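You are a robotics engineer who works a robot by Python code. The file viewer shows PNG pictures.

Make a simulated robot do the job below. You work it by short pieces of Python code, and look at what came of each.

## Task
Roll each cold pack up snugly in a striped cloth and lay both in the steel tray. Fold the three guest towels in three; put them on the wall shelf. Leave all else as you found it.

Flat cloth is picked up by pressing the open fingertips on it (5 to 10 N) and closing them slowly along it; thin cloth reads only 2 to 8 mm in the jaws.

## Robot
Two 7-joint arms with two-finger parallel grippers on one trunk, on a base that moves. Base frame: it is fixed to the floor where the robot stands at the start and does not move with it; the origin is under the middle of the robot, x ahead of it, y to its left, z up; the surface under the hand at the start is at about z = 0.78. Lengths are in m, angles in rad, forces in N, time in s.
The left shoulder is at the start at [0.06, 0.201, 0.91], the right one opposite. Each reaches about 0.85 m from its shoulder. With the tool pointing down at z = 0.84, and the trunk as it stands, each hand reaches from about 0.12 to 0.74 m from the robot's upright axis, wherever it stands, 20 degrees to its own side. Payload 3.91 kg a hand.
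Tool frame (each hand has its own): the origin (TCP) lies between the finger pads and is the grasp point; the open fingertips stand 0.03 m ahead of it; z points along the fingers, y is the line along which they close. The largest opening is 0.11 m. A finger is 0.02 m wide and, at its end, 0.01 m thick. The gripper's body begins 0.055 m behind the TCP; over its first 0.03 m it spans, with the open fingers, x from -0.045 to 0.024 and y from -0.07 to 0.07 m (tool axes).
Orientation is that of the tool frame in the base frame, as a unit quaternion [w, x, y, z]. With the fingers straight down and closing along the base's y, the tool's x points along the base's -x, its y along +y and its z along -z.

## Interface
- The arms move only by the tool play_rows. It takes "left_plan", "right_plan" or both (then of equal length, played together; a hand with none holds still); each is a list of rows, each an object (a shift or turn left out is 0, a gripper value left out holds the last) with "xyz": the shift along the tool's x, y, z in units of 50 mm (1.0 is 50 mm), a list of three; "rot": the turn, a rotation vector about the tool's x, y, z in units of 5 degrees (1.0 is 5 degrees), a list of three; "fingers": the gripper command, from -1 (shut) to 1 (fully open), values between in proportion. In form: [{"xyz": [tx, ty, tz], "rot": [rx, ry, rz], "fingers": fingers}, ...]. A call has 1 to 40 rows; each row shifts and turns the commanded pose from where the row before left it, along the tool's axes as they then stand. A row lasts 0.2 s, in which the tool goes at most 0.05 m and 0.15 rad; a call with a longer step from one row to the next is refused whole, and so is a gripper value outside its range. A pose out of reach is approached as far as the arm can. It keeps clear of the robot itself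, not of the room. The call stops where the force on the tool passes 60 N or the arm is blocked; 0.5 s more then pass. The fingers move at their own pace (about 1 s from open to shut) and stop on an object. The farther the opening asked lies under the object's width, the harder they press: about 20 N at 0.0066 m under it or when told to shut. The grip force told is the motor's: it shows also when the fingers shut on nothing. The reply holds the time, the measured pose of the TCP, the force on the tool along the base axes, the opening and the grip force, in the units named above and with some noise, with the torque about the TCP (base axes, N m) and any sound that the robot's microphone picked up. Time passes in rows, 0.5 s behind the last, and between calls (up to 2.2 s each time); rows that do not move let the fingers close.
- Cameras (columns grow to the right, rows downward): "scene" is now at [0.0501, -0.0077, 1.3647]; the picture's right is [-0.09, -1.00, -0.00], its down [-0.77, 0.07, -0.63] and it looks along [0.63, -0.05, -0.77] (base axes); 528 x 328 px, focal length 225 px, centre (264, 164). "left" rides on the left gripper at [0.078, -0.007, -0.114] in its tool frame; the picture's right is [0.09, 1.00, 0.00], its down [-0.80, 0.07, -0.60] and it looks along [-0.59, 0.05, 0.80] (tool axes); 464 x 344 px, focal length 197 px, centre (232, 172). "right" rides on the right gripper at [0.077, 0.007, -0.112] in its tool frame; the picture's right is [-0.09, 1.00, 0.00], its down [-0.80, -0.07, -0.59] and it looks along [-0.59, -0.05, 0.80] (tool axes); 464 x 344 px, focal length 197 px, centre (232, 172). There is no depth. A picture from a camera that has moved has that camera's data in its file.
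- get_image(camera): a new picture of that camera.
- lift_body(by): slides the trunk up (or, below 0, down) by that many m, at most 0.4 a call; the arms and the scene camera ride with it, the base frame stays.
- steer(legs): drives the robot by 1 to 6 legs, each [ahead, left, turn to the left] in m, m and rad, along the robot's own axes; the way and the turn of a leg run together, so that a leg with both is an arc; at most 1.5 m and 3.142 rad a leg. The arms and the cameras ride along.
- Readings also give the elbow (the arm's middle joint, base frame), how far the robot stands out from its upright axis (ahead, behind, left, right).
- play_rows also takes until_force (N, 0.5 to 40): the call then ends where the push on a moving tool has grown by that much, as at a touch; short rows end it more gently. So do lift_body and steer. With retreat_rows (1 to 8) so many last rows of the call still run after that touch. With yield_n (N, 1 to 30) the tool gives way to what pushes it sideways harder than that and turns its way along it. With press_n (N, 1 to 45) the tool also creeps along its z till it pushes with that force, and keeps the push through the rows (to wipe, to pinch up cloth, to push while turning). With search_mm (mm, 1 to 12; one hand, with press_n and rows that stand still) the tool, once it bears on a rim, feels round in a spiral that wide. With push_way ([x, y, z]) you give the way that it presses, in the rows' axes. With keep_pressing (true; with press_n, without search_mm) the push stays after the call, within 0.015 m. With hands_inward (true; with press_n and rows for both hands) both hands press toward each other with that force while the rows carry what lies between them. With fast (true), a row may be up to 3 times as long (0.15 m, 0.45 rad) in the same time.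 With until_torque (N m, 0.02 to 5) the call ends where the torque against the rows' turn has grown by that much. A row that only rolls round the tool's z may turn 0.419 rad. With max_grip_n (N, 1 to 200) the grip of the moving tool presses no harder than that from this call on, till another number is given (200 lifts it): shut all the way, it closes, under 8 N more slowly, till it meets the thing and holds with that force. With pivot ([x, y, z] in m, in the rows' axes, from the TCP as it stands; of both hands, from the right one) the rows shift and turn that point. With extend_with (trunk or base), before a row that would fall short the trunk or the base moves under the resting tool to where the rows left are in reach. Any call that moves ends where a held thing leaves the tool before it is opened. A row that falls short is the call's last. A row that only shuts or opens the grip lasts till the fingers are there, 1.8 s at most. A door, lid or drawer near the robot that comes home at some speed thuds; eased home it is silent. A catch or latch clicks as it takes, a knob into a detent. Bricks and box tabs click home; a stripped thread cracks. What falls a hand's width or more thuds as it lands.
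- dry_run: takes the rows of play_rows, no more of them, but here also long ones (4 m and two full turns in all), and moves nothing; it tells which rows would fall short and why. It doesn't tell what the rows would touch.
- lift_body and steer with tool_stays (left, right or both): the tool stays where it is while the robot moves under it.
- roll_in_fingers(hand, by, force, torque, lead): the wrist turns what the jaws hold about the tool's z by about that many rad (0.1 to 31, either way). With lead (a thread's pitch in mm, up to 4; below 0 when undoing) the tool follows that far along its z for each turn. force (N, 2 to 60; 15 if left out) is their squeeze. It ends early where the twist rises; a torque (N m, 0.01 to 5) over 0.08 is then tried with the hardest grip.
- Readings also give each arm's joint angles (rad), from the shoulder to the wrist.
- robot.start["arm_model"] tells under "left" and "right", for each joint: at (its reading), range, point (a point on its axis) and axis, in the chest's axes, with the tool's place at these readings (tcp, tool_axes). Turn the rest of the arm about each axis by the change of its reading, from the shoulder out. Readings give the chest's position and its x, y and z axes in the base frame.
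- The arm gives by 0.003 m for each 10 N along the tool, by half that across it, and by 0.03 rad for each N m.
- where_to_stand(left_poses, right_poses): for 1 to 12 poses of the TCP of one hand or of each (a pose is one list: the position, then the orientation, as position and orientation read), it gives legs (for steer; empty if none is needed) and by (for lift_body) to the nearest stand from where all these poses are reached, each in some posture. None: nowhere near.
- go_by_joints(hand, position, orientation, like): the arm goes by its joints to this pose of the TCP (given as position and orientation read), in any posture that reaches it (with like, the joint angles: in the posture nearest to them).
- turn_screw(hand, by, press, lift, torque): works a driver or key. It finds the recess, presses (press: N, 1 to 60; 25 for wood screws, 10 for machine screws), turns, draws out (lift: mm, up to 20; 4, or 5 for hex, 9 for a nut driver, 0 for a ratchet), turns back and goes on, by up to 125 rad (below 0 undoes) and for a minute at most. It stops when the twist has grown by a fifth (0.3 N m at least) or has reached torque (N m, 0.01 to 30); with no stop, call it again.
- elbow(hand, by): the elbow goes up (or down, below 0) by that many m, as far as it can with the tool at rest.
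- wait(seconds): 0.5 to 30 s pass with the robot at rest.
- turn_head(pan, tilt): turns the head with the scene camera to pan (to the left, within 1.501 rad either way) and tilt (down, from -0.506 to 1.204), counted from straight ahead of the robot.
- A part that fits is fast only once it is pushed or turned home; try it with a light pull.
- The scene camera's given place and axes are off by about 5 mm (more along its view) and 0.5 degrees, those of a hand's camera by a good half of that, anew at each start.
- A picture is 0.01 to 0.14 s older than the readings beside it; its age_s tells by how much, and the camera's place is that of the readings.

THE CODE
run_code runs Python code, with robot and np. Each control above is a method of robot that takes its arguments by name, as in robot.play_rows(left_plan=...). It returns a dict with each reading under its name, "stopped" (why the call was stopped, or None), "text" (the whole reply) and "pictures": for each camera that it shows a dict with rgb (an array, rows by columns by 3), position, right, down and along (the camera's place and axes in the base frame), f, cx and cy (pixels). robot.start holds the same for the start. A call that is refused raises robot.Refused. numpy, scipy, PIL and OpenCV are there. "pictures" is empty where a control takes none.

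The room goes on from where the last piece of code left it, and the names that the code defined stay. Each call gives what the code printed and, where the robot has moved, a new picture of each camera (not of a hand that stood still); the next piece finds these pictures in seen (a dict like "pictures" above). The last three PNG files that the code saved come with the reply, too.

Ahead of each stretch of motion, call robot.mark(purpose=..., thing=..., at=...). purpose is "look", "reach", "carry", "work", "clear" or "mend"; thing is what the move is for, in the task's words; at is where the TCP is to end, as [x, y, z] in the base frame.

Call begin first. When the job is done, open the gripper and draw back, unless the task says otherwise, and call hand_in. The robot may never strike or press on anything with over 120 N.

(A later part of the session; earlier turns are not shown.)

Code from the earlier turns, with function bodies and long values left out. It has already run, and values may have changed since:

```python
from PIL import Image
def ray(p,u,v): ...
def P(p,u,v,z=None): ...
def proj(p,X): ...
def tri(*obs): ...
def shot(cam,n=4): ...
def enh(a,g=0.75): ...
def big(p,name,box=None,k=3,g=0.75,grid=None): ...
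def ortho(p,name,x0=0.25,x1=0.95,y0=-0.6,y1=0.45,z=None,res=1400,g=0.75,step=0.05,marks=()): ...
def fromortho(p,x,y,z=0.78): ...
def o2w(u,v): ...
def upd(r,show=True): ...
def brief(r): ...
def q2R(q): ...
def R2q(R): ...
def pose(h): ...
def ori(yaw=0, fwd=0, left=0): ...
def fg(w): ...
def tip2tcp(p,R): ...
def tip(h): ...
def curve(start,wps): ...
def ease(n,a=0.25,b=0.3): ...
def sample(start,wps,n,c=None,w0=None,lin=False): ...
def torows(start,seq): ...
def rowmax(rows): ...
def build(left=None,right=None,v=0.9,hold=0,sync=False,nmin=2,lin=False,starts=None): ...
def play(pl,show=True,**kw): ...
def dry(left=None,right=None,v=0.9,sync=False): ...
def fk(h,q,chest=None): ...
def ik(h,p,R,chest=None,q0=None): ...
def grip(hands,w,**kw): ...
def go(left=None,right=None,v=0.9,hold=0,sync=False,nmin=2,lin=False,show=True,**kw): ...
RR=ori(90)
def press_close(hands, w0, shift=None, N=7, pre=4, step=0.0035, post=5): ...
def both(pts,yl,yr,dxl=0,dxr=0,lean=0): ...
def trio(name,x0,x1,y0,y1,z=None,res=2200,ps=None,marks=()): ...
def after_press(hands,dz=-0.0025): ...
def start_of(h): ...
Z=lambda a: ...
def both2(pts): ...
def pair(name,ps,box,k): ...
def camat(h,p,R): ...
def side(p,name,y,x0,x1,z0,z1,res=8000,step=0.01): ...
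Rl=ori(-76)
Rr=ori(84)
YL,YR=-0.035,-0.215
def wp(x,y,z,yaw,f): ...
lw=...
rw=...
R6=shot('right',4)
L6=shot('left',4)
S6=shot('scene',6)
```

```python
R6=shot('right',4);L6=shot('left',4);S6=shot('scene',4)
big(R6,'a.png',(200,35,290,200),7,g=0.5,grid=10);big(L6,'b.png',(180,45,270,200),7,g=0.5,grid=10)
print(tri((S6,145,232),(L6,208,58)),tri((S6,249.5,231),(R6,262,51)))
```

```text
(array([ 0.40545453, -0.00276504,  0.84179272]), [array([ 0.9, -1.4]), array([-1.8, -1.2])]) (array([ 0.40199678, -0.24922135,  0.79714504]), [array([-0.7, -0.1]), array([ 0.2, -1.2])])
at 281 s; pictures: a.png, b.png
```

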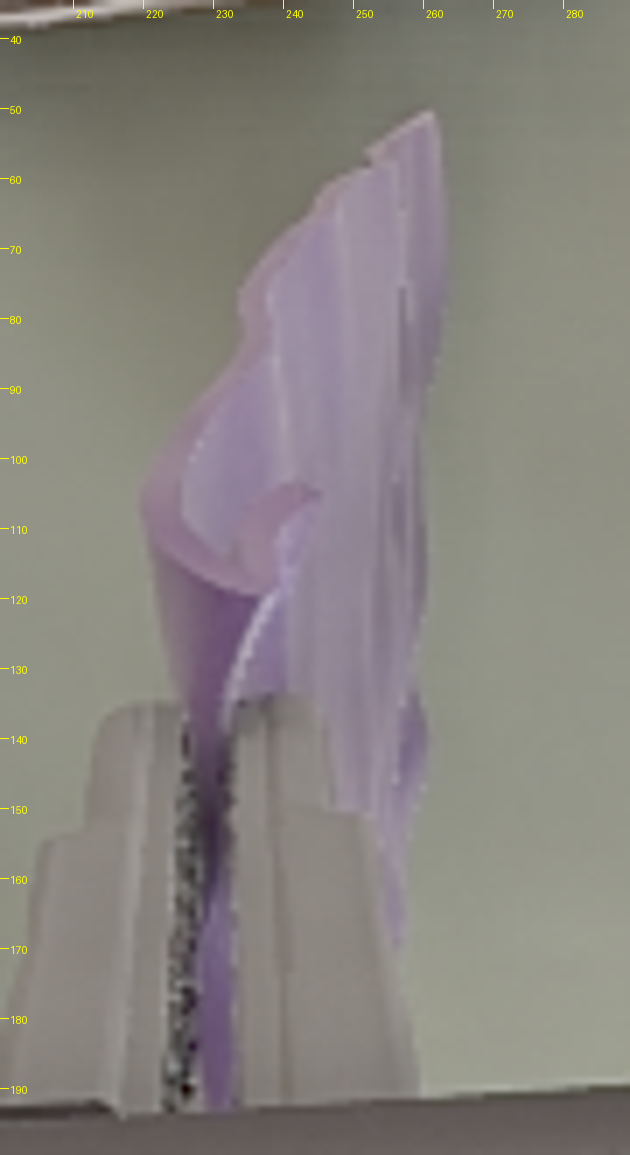

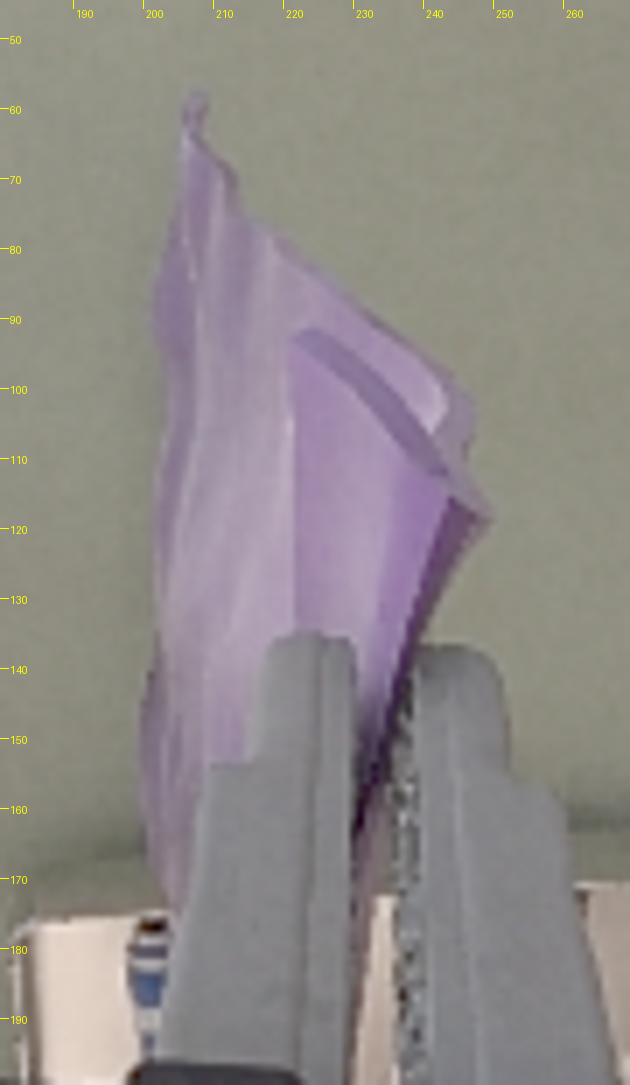

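```python
YL,YR=-0.023,-0.2035
a=[(0.353,1.085,10)]
b=[(0.380,1.058,10),(0.433,1.002,9),(0.50,0.936,7),(0.567,0.871,5)]
la,ra=both(a,YL,YR);lb,rb=both(b,YL,YR)
pl,_=build(la+lb,ra+rb,sync=True); t=robot.dry_run(**pl)['text']; print(t); assert 'every row' in t
robot.mark(purpose='work',thing='purple guest towel',at=list(rb[-1][0]))
go(la,ra,sync=True,v=0.22,show=False)
go(lb,rb,sync=True,v=0.45)
R6=shot('right',4);L6=shot('left',4);S6=shot('scene',6)
trio('a.png',0.31,0.62,-0.28,0.05,z=0.783,res=2000,marks=[tip('left'),tip('right')])
```

```text
every row is in reach
rows 18
t 288.2 stopped: None
  left [0.5649, -0.0227, 0.9005] F [0.1, -0.8, 0.9] open 0.0047 g 20.3 elb [0.261, 0.041, 1.22]
  right [0.5646, -0.2037, 0.9002] F [0.2, 0.0, 0.2] open 0.0046 g 20.3 elb [0.339, -0.418, 1.201]
  > left joints allow a turn about the tool's z of: [1.745, -5.585]
  > right joints allow a turn about the tool's z of: [4.712, -2.618]
at 288 s; pictures: scene, right, left, a.png
```

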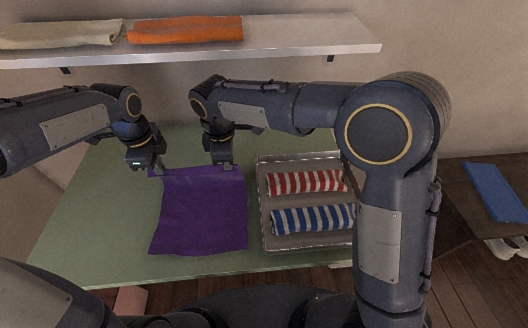

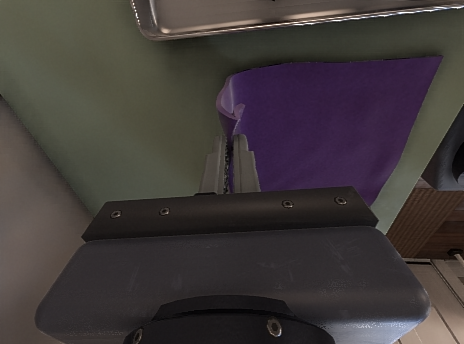

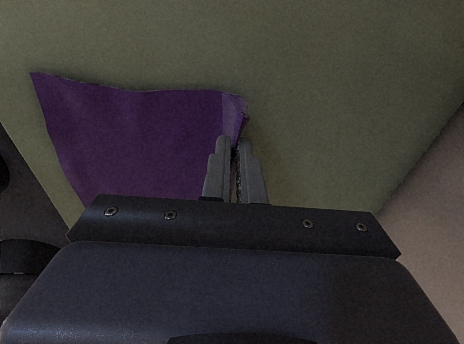

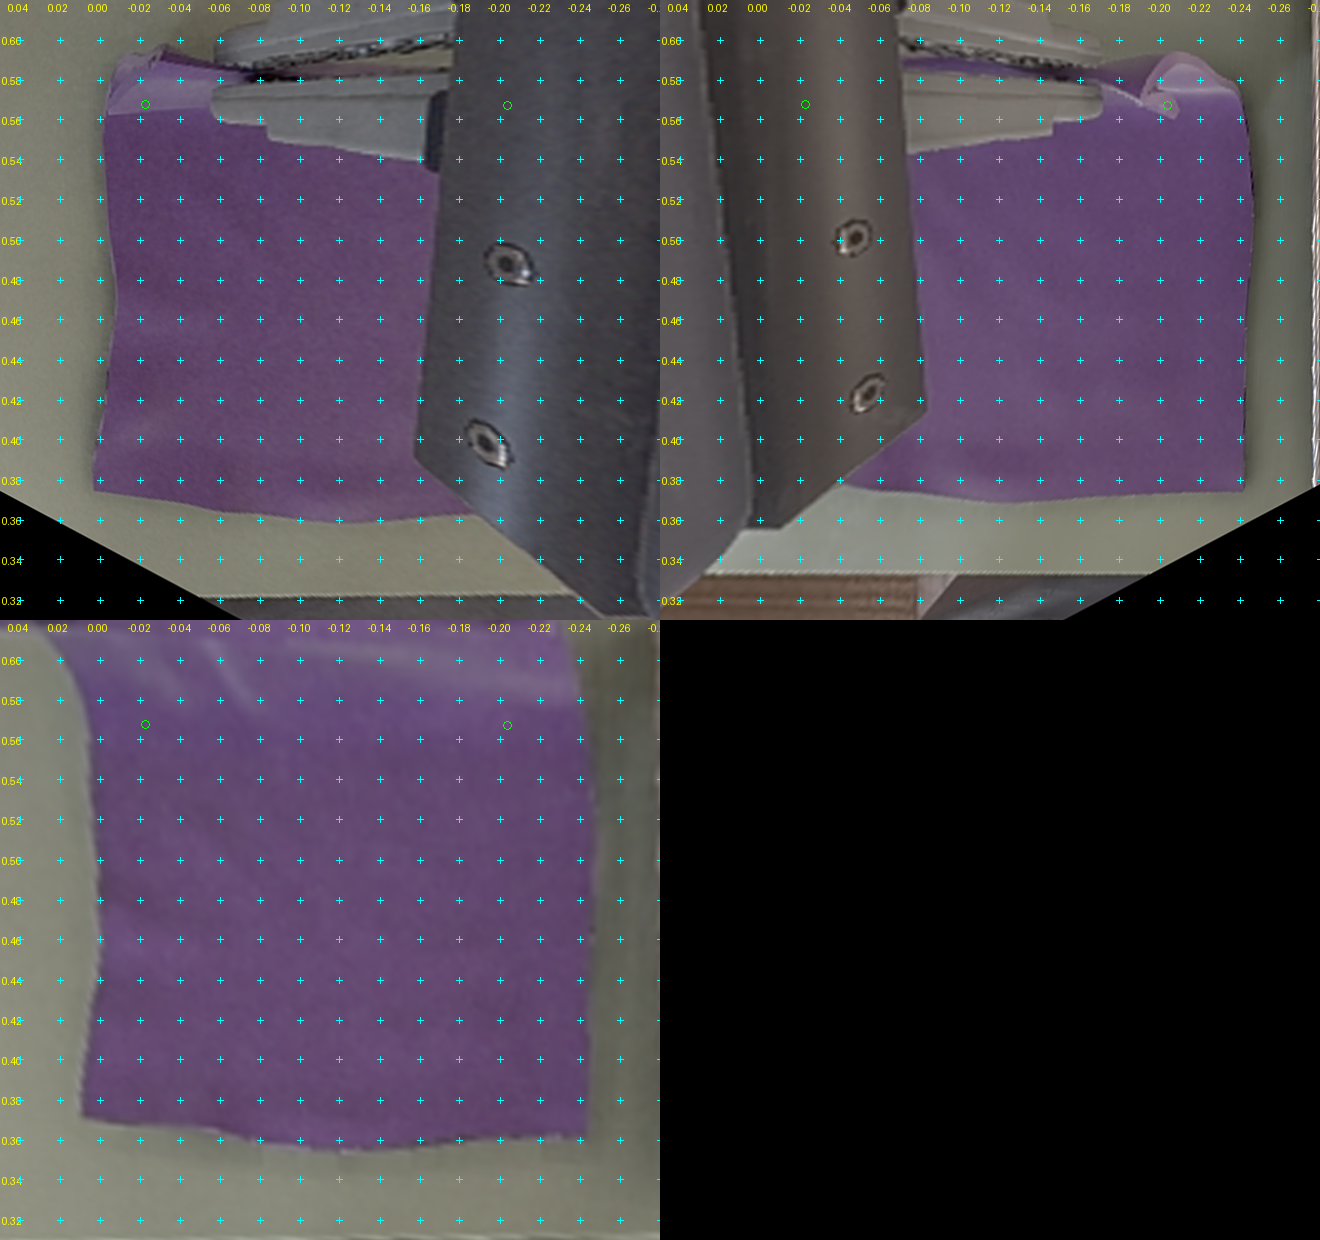

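```python
YL,YR=-0.038,-0.2185
l1,r1=both([(0.554,0.848,2)],-0.028,-0.2085); l2,r2=both([(0.530,0.823,-5)],-0.035,-0.2155)
l3,r3=both([(0.512,0.807,-12),(0.515,0.798,-15),(0.523,0.7928,-15)],YL,YR)
robot.mark(purpose='work',thing='purple guest towel',at=list(r3[-1][0]))
go(l1+l2+l3,r1+r2+r3,sync=True,v=0.35)
robot.mark(purpose='clear',thing='purple guest towel',at=[0.505,YR,0.84])
lw,rw=both([(0.505,0.7978,-15,0.042)],YL,YR)
go(lw,rw,nmin=3,hold=1,lin=True,show=False)
lw,rw=both([(0.501,0.818,-12),(0.445,0.822,-4)],YL,YR)
lw+=[(np.array([0.400,-0.036,0.83]),ori(-96),0.037)]; rw+=[(np.array([0.398,-0.204,0.83]),RR,0.037)]
robot.mark(purpose='reach',thing='purple guest towel',at=list(rw[-1][0]))
go(lw,rw,v=0.7,sync=True)
R6=shot('right',4);L6=shot('left',4);S6=shot('scene',6)
trio('a.png',0.33,0.62,-0.28,0.05,z=0.784,res=2000,marks=[tip('left'),tip('right')])
big(L6,'/tmp/l.png',(290,70,464,240),4,g=0.5);big(R6,'/tmp/r.png',(0,70,174,240),4,g=0.5)
Image.fromarray(np.hstack([np.array(Image.open('/tmp/l.png')),np.array(Image.open('/tmp/r.png'))])).save('b.png')
ortho(S6,'c.png',x0=0.33,x1=0.62,y0=-0.28,y1=0.05,z=0.784,res=2000,step=0.02,g=0.6); trio('a.png',0.33,0.62,-0.28,0.05,z=0.784,res=2000,marks=[tip('left'),tip('right')])
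```

```text
rows 10
t 290.7 stopped: None
  left [0.5299, -0.0378, 0.8233] F [0.8, -0.1, 3.2] open 0.0047 g 19.7 elb [0.331, 0.03, 1.194]
  right [0.5302, -0.2181, 0.8222] F [-0.5, 0.1, 0.4] open 0.0045 g 20.0 elb [0.388, -0.417, 1.166]
  > left joints allow a turn about the tool's z of: [1.92, -5.585]
  > right joints allow a turn about the tool's z of: [4.712, -2.618]
rows 6
t 293.6 stopped: None
  left [0.3994, -0.0364, 0.8297] F [0.2, -0.5, 0.9] open 0.0367 g 0.0 elb [0.17, 0.056, 1.227]
  right [0.3981, -0.2038, 0.8301] F [0.5, -0.4, -0.1] open 0.0369 g 0.0 elb [0.289, -0.427, 1.225]
  > left joints allow a turn about the tool's z of: [1.571, -4.189]
  > right joints allow a turn about the tool's z of: [3.84, -3.316]
at 294 s; pictures: scene, right, left, b.png, c.png, a.png
```

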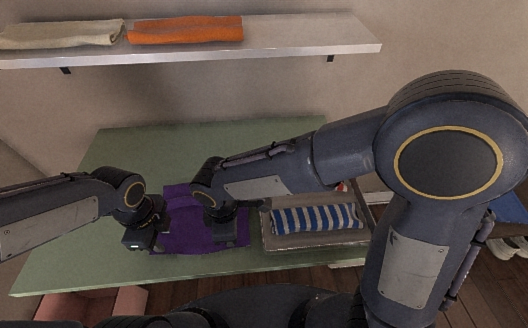

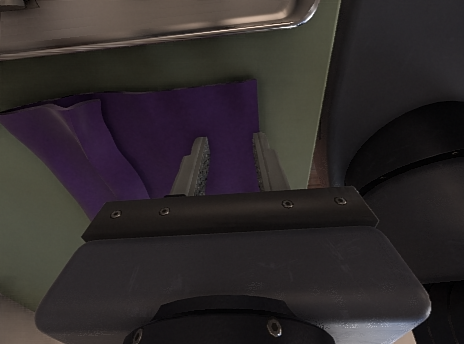

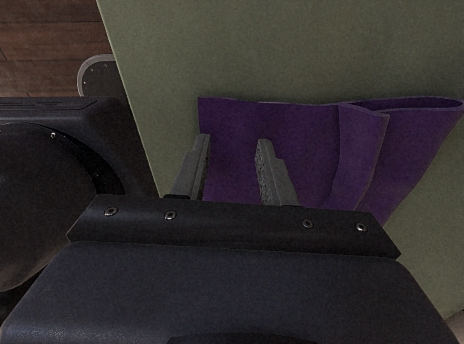

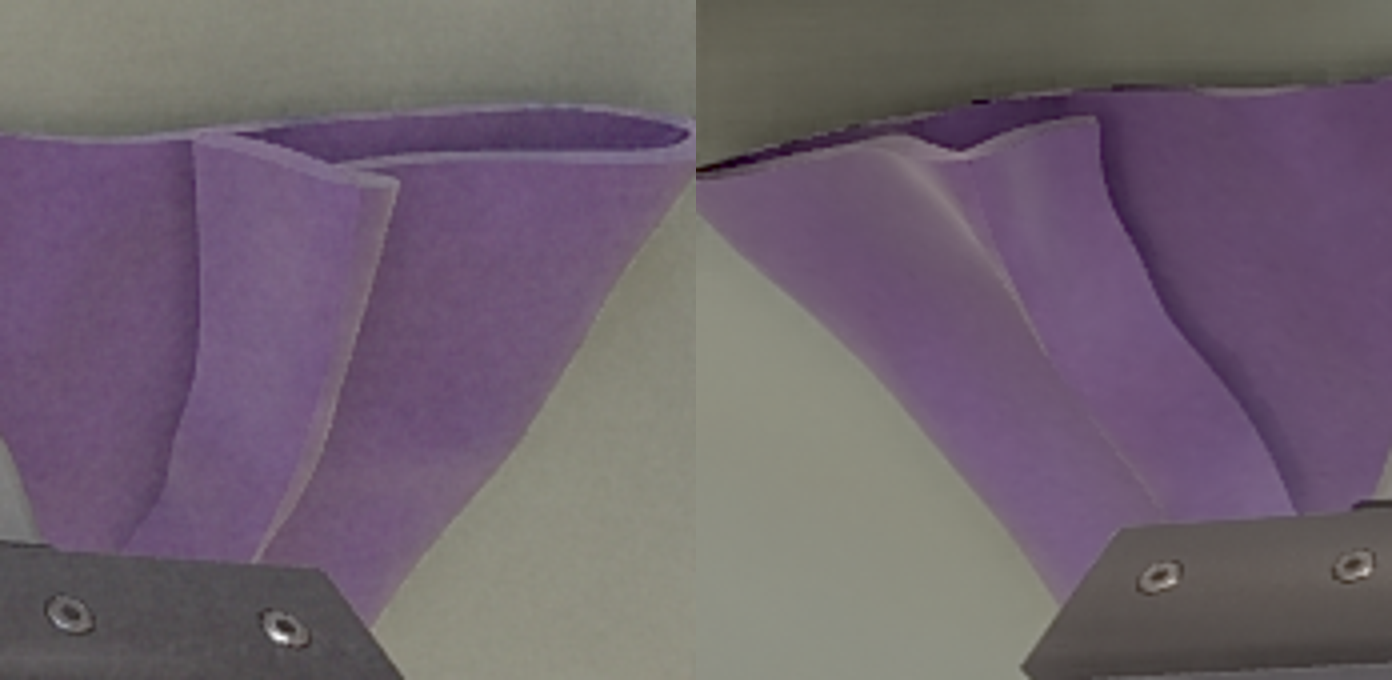

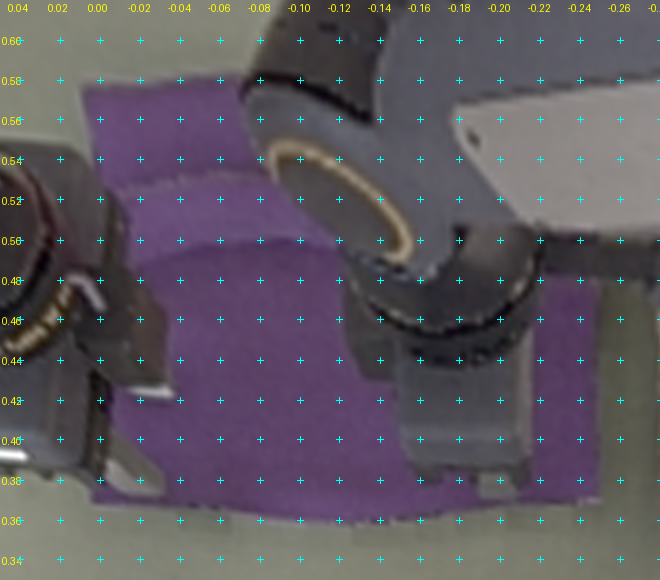

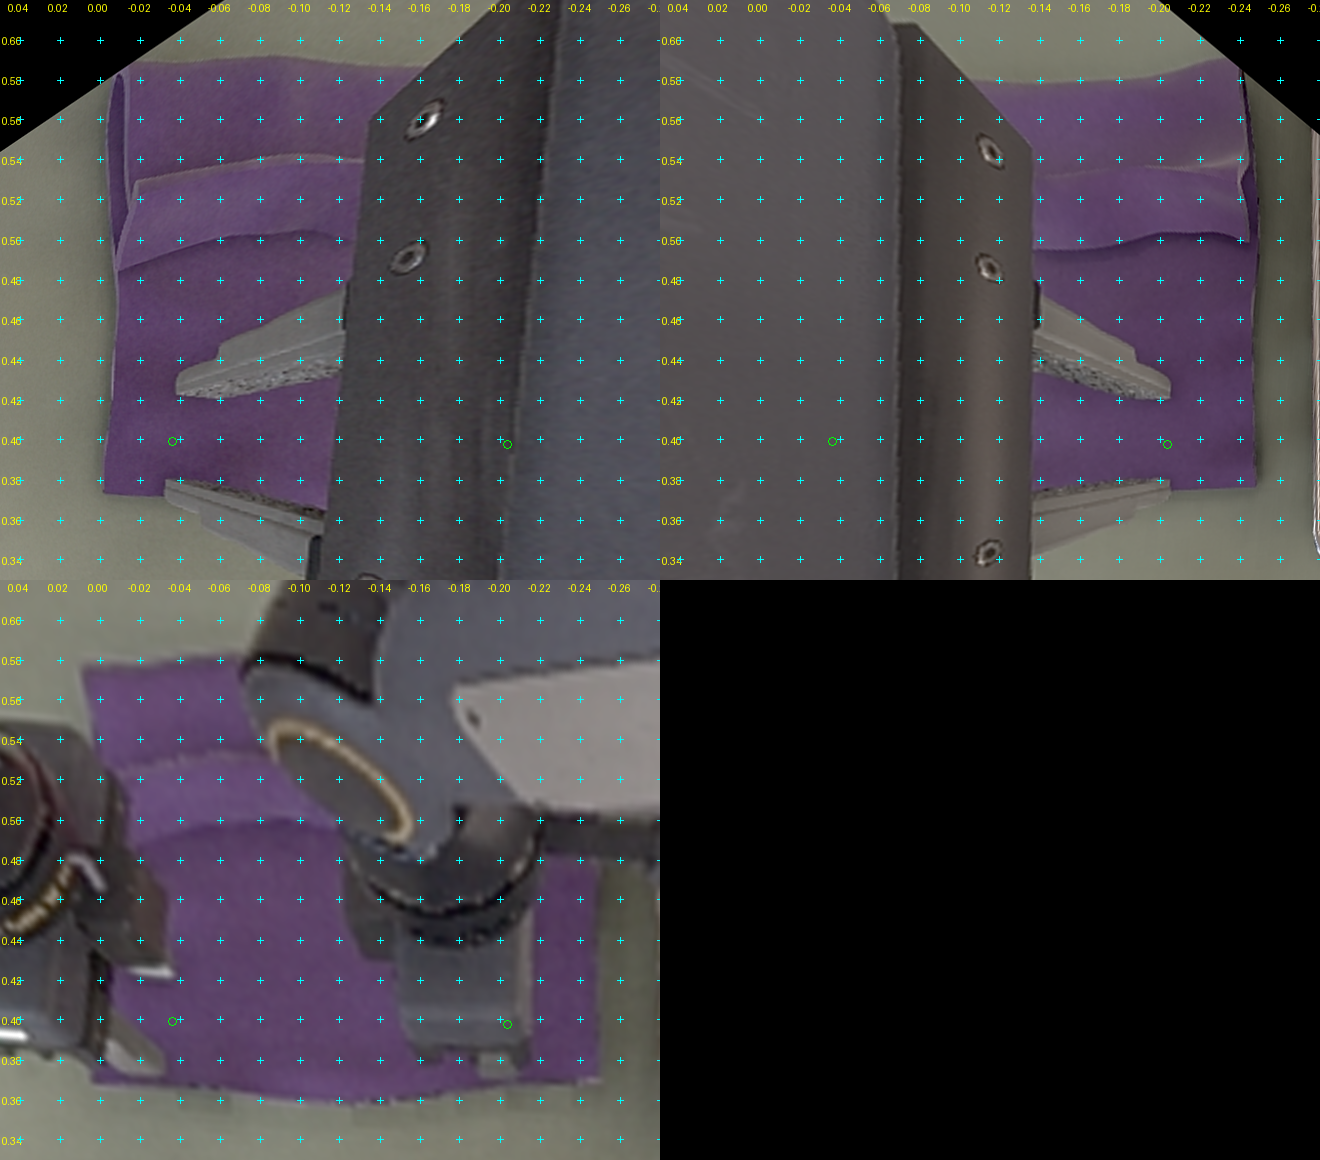

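```python
L6,R6,S6=shot('left'),shot('right'),shot('scene')
trio('/tmp/a.png',0.33,0.63,-0.28,0.03,z=0.783,res=2200)
big(S6,'/tmp/s.png',(0,0,528,328),2.5,g=0.7)
pair('/tmp/p.png',(L6,R6),(0,0,464,344),1.8)
```

```text
at 294 s; pictures: s.png, t.png, p.png
```

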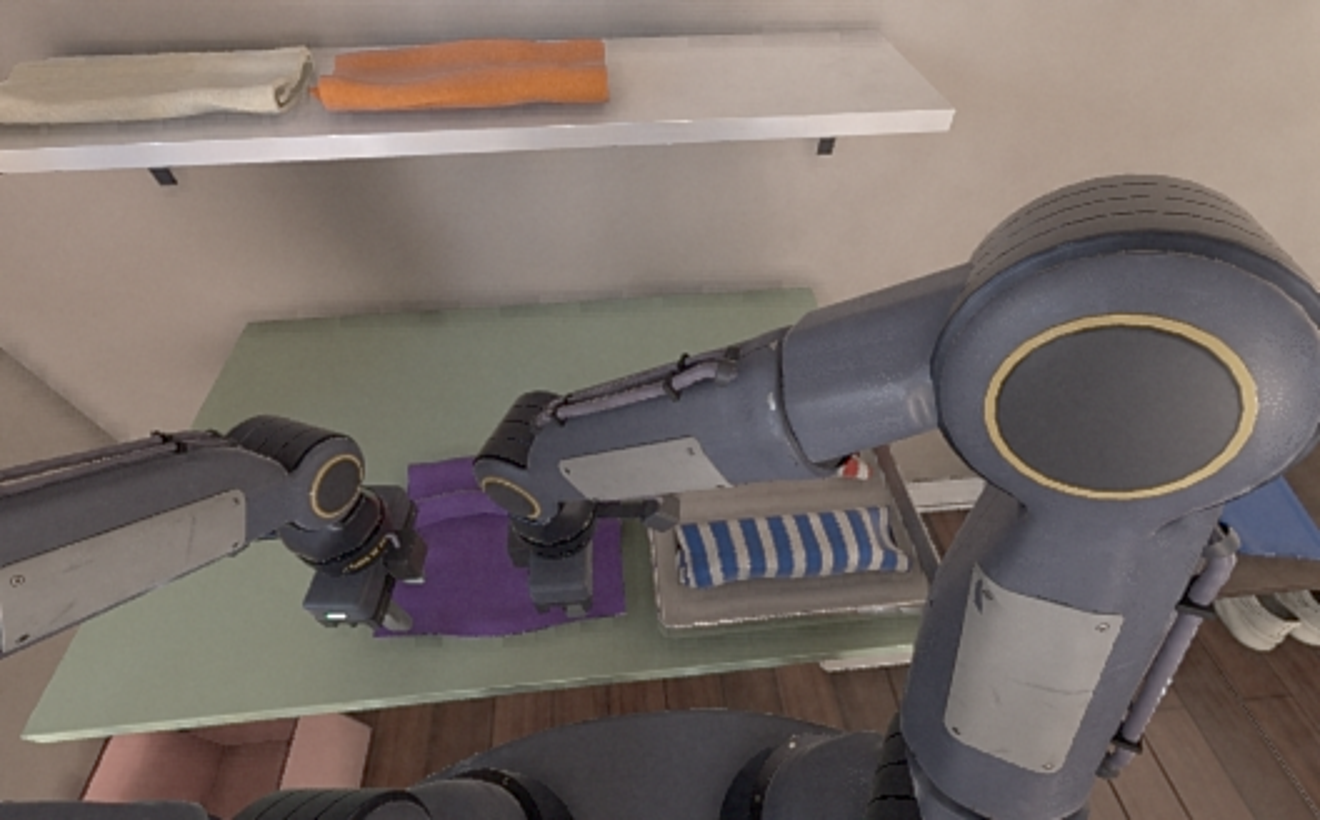

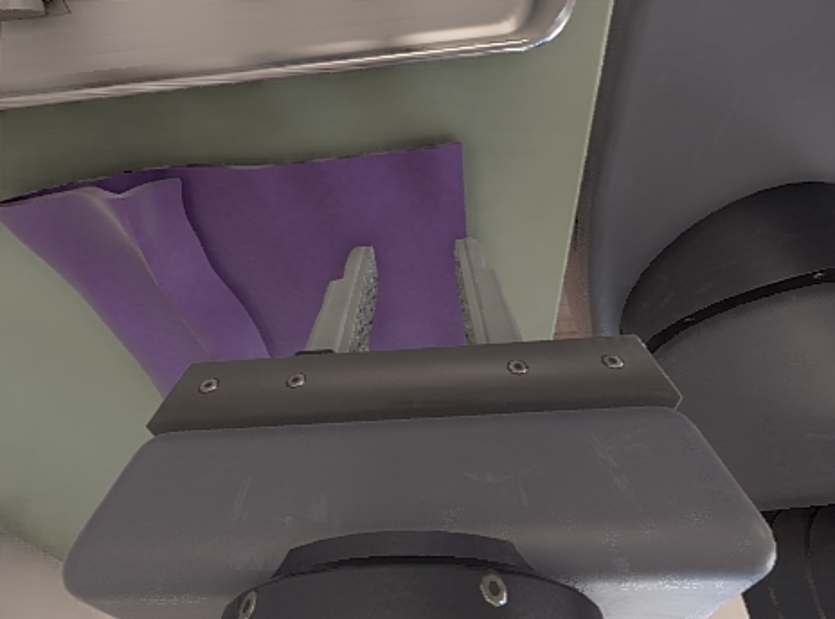

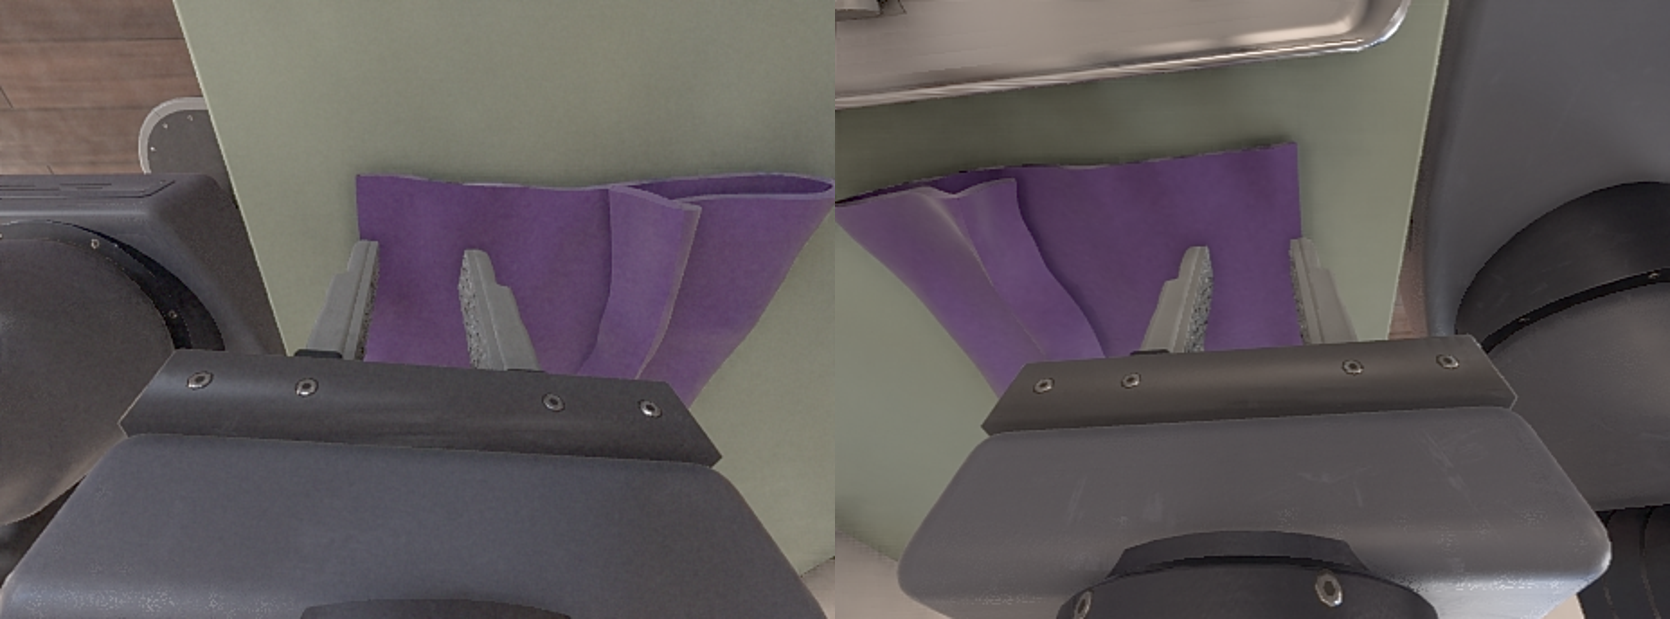

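View /tmp/a.png

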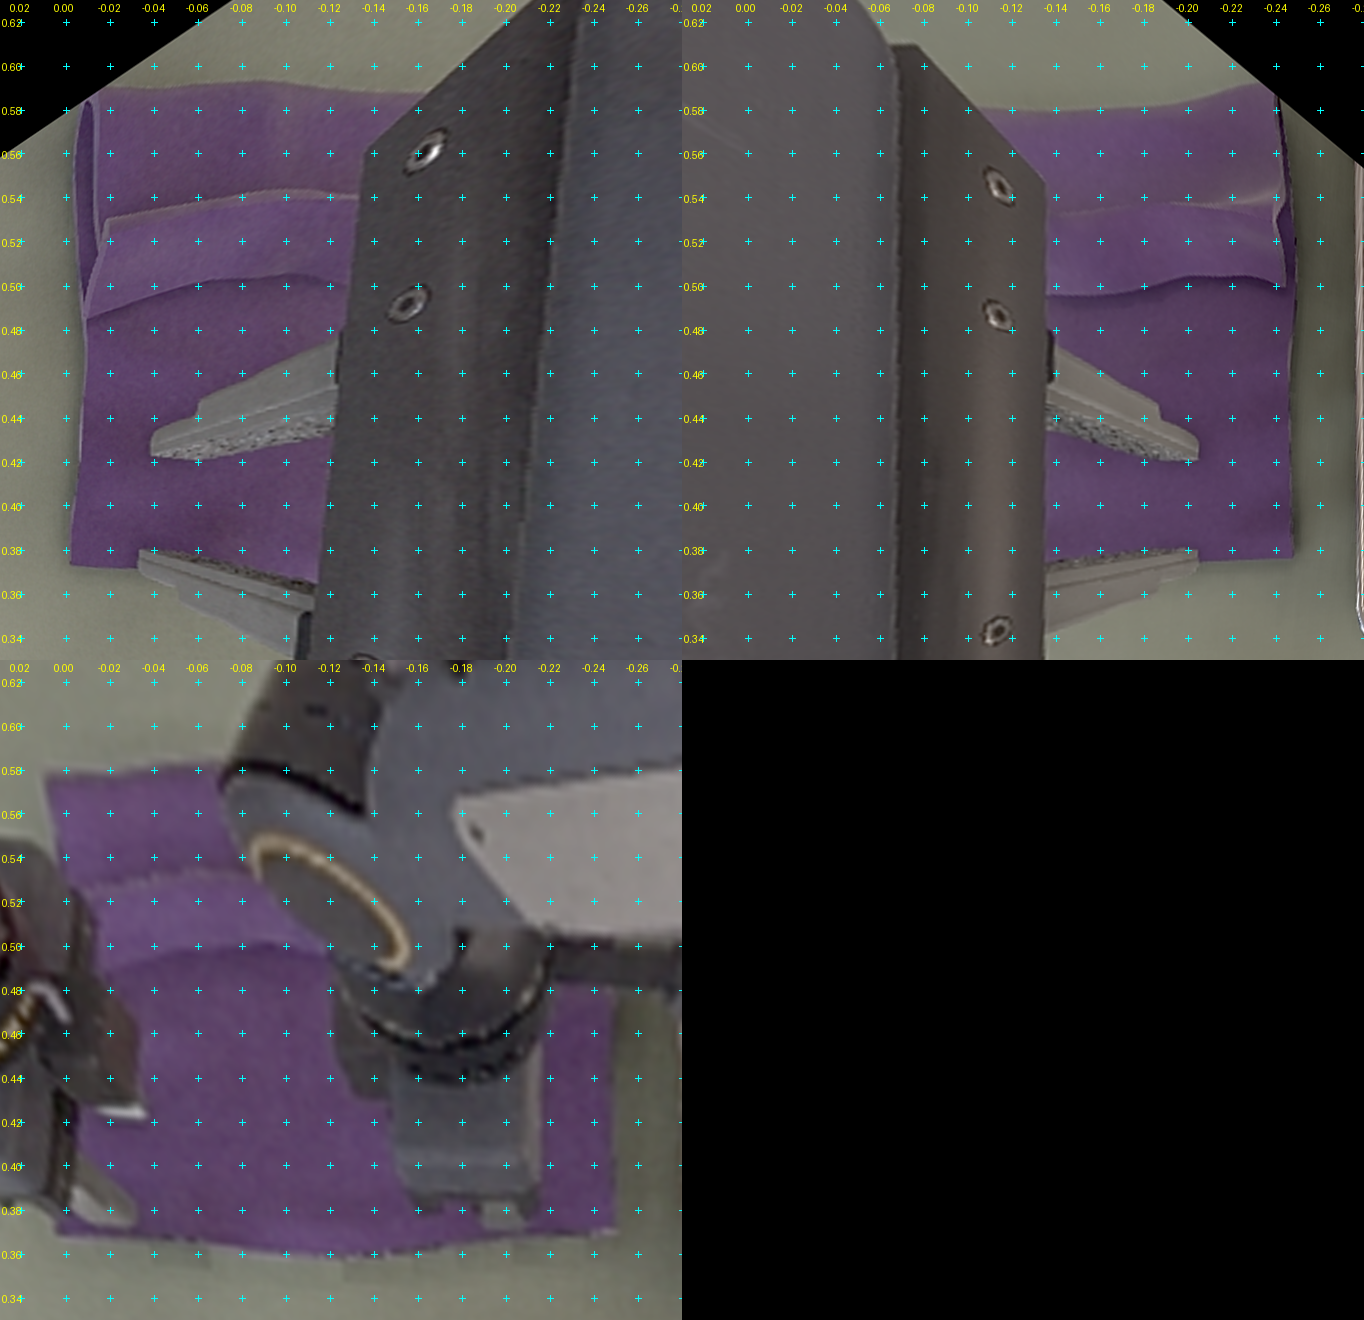

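```python
robot.mark(purpose='reach',thing='purple guest towel, near end',at=[0.398,-0.040,0.8145])
go([([0.398,-0.040,0.8145],ori(-94),0.037)],[([0.399,-0.207,0.8145],RR,0.037)],v=0.25)
robot.mark(purpose='work',thing='purple guest towel, pinch the near end',at=[0.409,-0.040,0.811])
press_close(['left','right'],0.037,{'left':[0.011,0,0],'right':[0.011,0,0]},pre=3,post=4)
after_press(['left','right'])
L6,R6,S6=shot('left'),shot('right'),shot('scene')
pair('/tmp/p.png',(L6,R6),(60,40,464,260),2.0)
trio('/tmp/a.png',0.33,0.63,-0.28,0.03,z=0.783,res=2200)
print(tip('left'),tip('right'))
```

```text
rows 2
t 294.4 stopped: None
  left [0.3988, -0.0395, 0.8152] F [0.6, -0.2, 2.2] open 0.0367 g 0.0 elb [0.184, 0.054, 1.228]
  right [0.3985, -0.2069, 0.8154] F [0.2, -0.2, 0.7] open 0.0369 g 0.1 elb [0.293, -0.421, 1.223]
  > left joints allow a turn about the tool's z of: [1.745, -4.189]
  > right joints allow a turn about the tool's z of: [3.665, -3.316]
rows 16
t 297.8 stopped: None
  left [0.4078, -0.0392, 0.8141] F [-1.7, -0.9, 6.8] open 0.0045 g 20.2 elb [0.193, 0.053, 1.228]
  right [0.4086, -0.2063, 0.8135] F [-1.8, -0.2, 6.3] open 0.0045 g 20.2 elb [0.3, -0.42, 1.22]
  > left joints allow a turn about the tool's z of: [1.745, -4.189]
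  > right joints allow a turn about the tool's z of: [3.665, -3.142]
[ 0.40788482 -0.03920306  0.78410012] [ 0.40868475 -0.20621501  0.78350024]
at 298 s; pictures: scene, right, left, t.png, p.png, a.png
```

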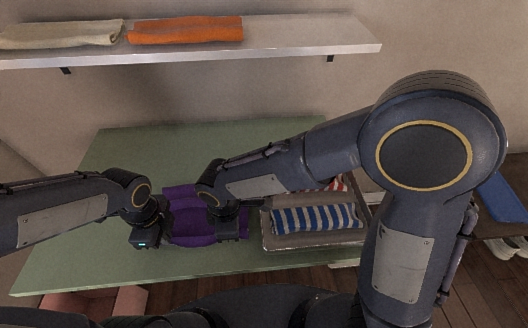

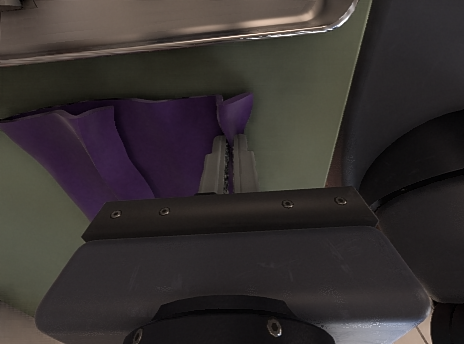

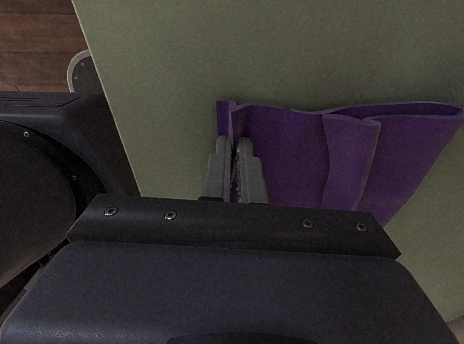

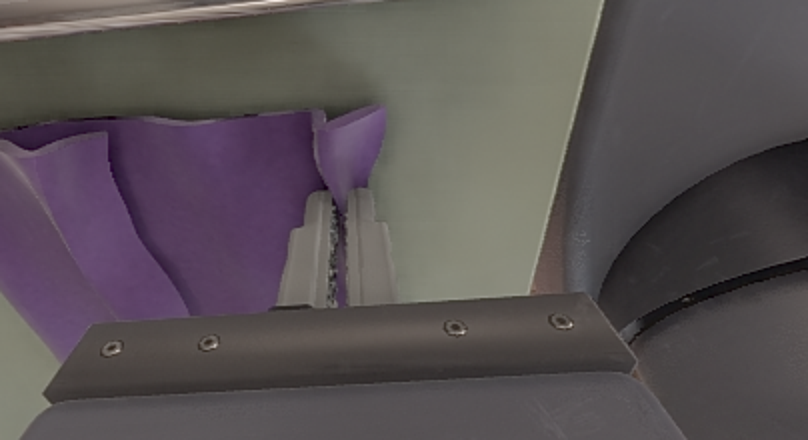

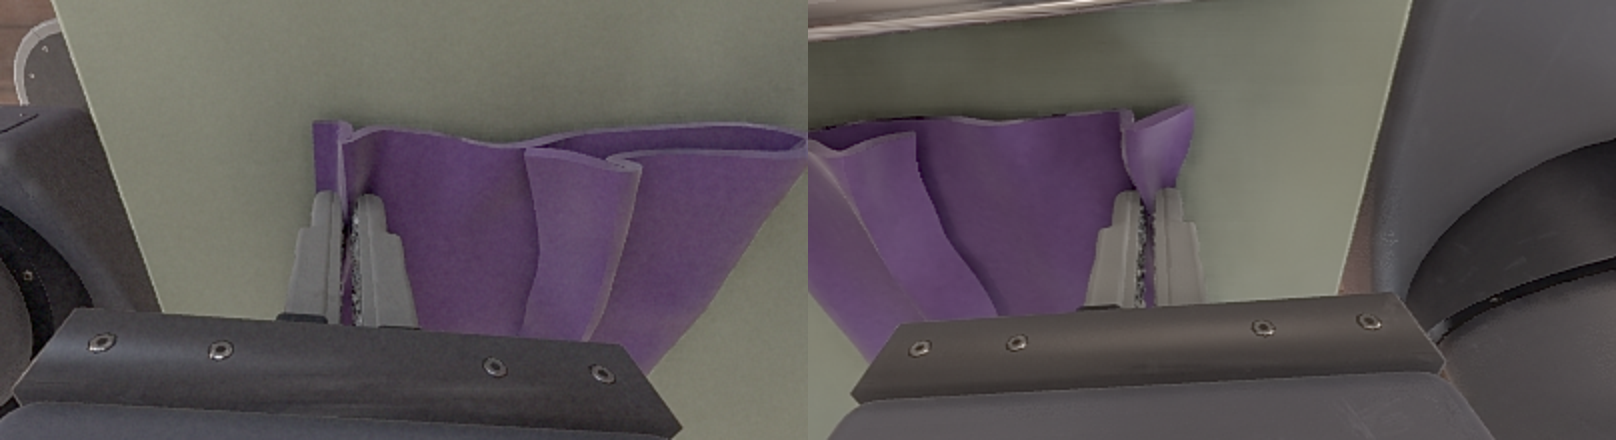

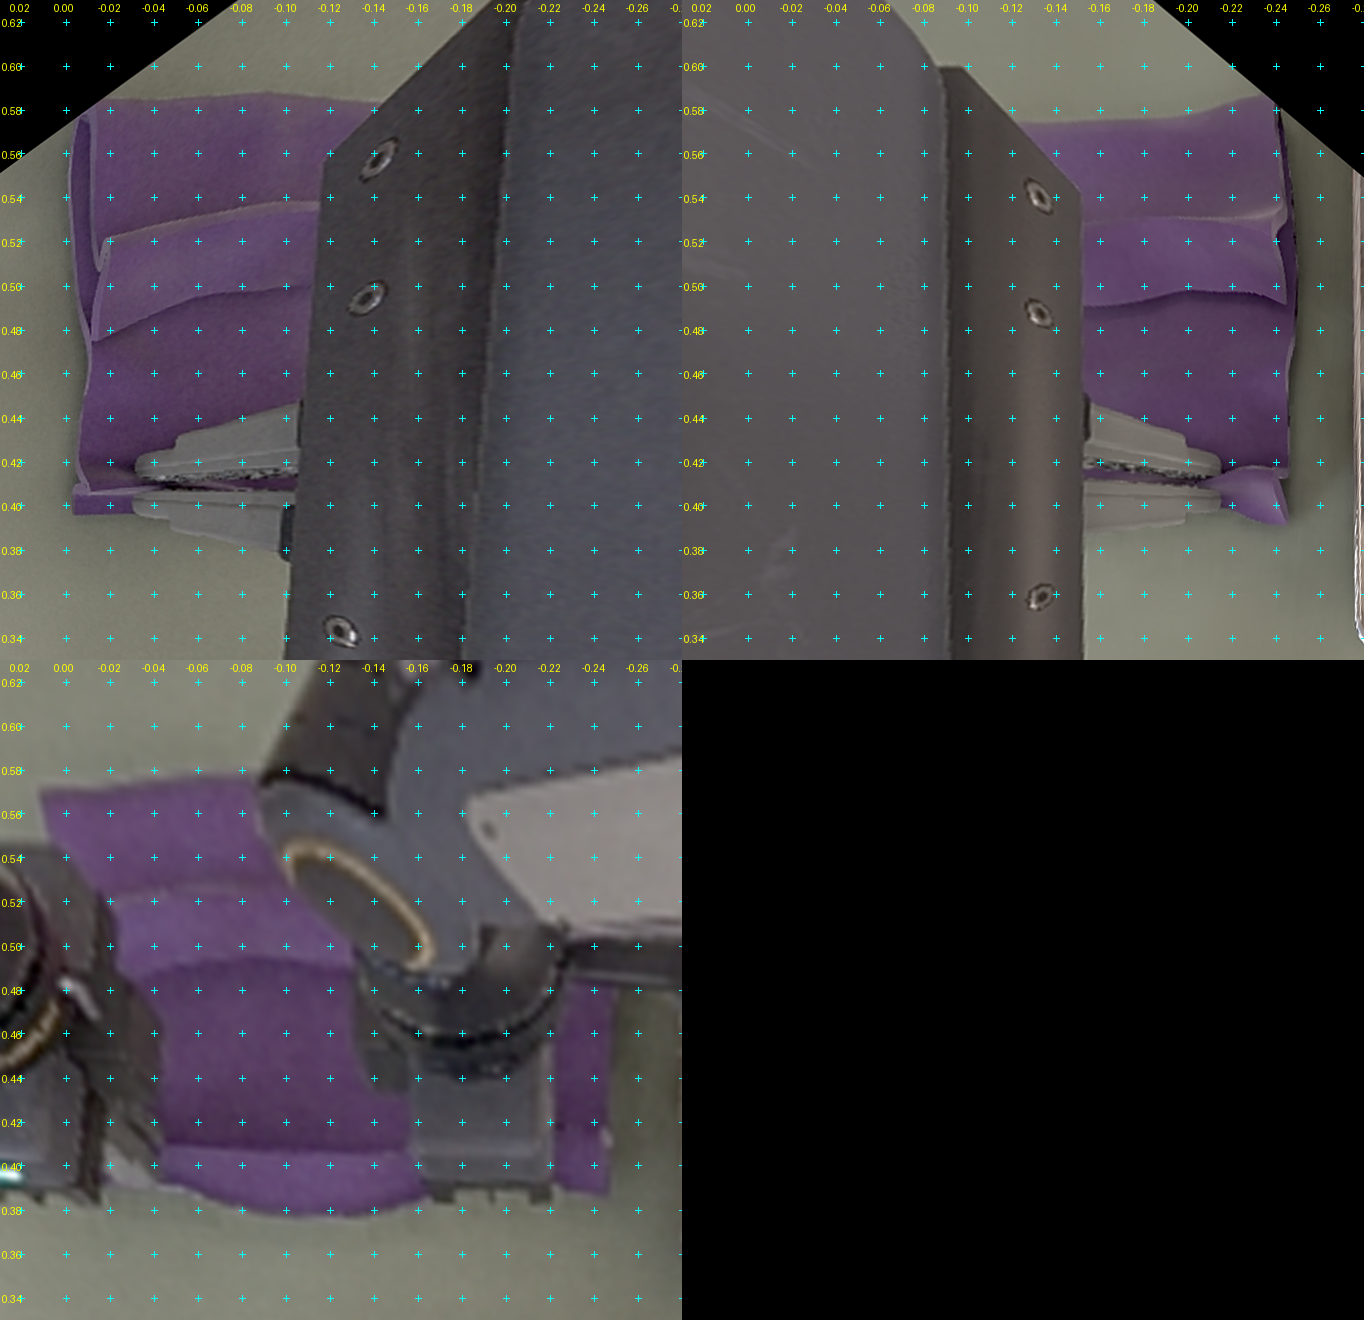

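```python
yl,yr=-0.0392,-0.2063
pts=[(0.419,yl,0.420,yr,0.813,-6),(0.446,yl,0.447,yr,0.838,-17),(0.483,yl,0.484,yr,0.846,-30),(0.514,yl,0.516,yr,0.833,-41),(0.534,yl,0.536,yr,0.811,-47)]
Lw,Rw=both2(pts)
dry(Lw,Rw,v=0.6,sync=True)
```

```text
dry 13 every row is in reach
at 298 s; pictures: scene
```

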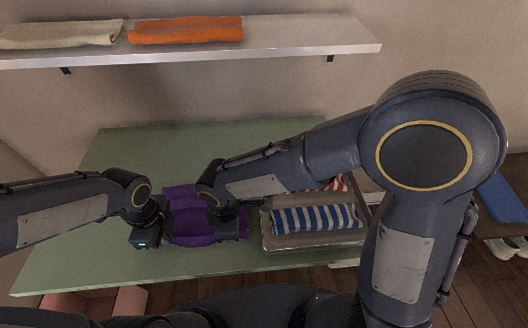

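```python
robot.mark(purpose='work',thing='purple guest towel, second fold',at=[float(v) for v in Lw[-1][0]])
go(Lw,Rw,v=0.6,sync=True)
L6,R6,S6=shot('left'),shot('right'),shot('scene')
pair('/tmp/p.png',(L6,R6),(60,40,464,260),2.0)
trio('/tmp/a.png',0.40,0.66,-0.28,0.03,z=0.79,res=2200)
print(tip('left'),tip('right'))
```

```text
rows 13
t 300.9 stopped: None
  left [0.5573, -0.0393, 0.8326] F [0.0, 0.0, -0.4] open 0.0042 g 20.5 elb [0.43, 0.006, 1.118]
  right [0.5589, -0.2071, 0.8303] F [0.2, -0.3, -0.1] open 0.0043 g 19.8 elb [0.464, -0.383, 1.061]
  > left joints allow a turn about the tool's z of: [1.745, -5.061]
  > right joints allow a turn about the tool's z of: [4.189, -2.269]
[ 0.53544943 -0.03921682  0.81204408] [ 0.53695812 -0.20708308  0.80984142]
at 301 s; pictures: scene, right, left, t.png, p.png, a.png
```

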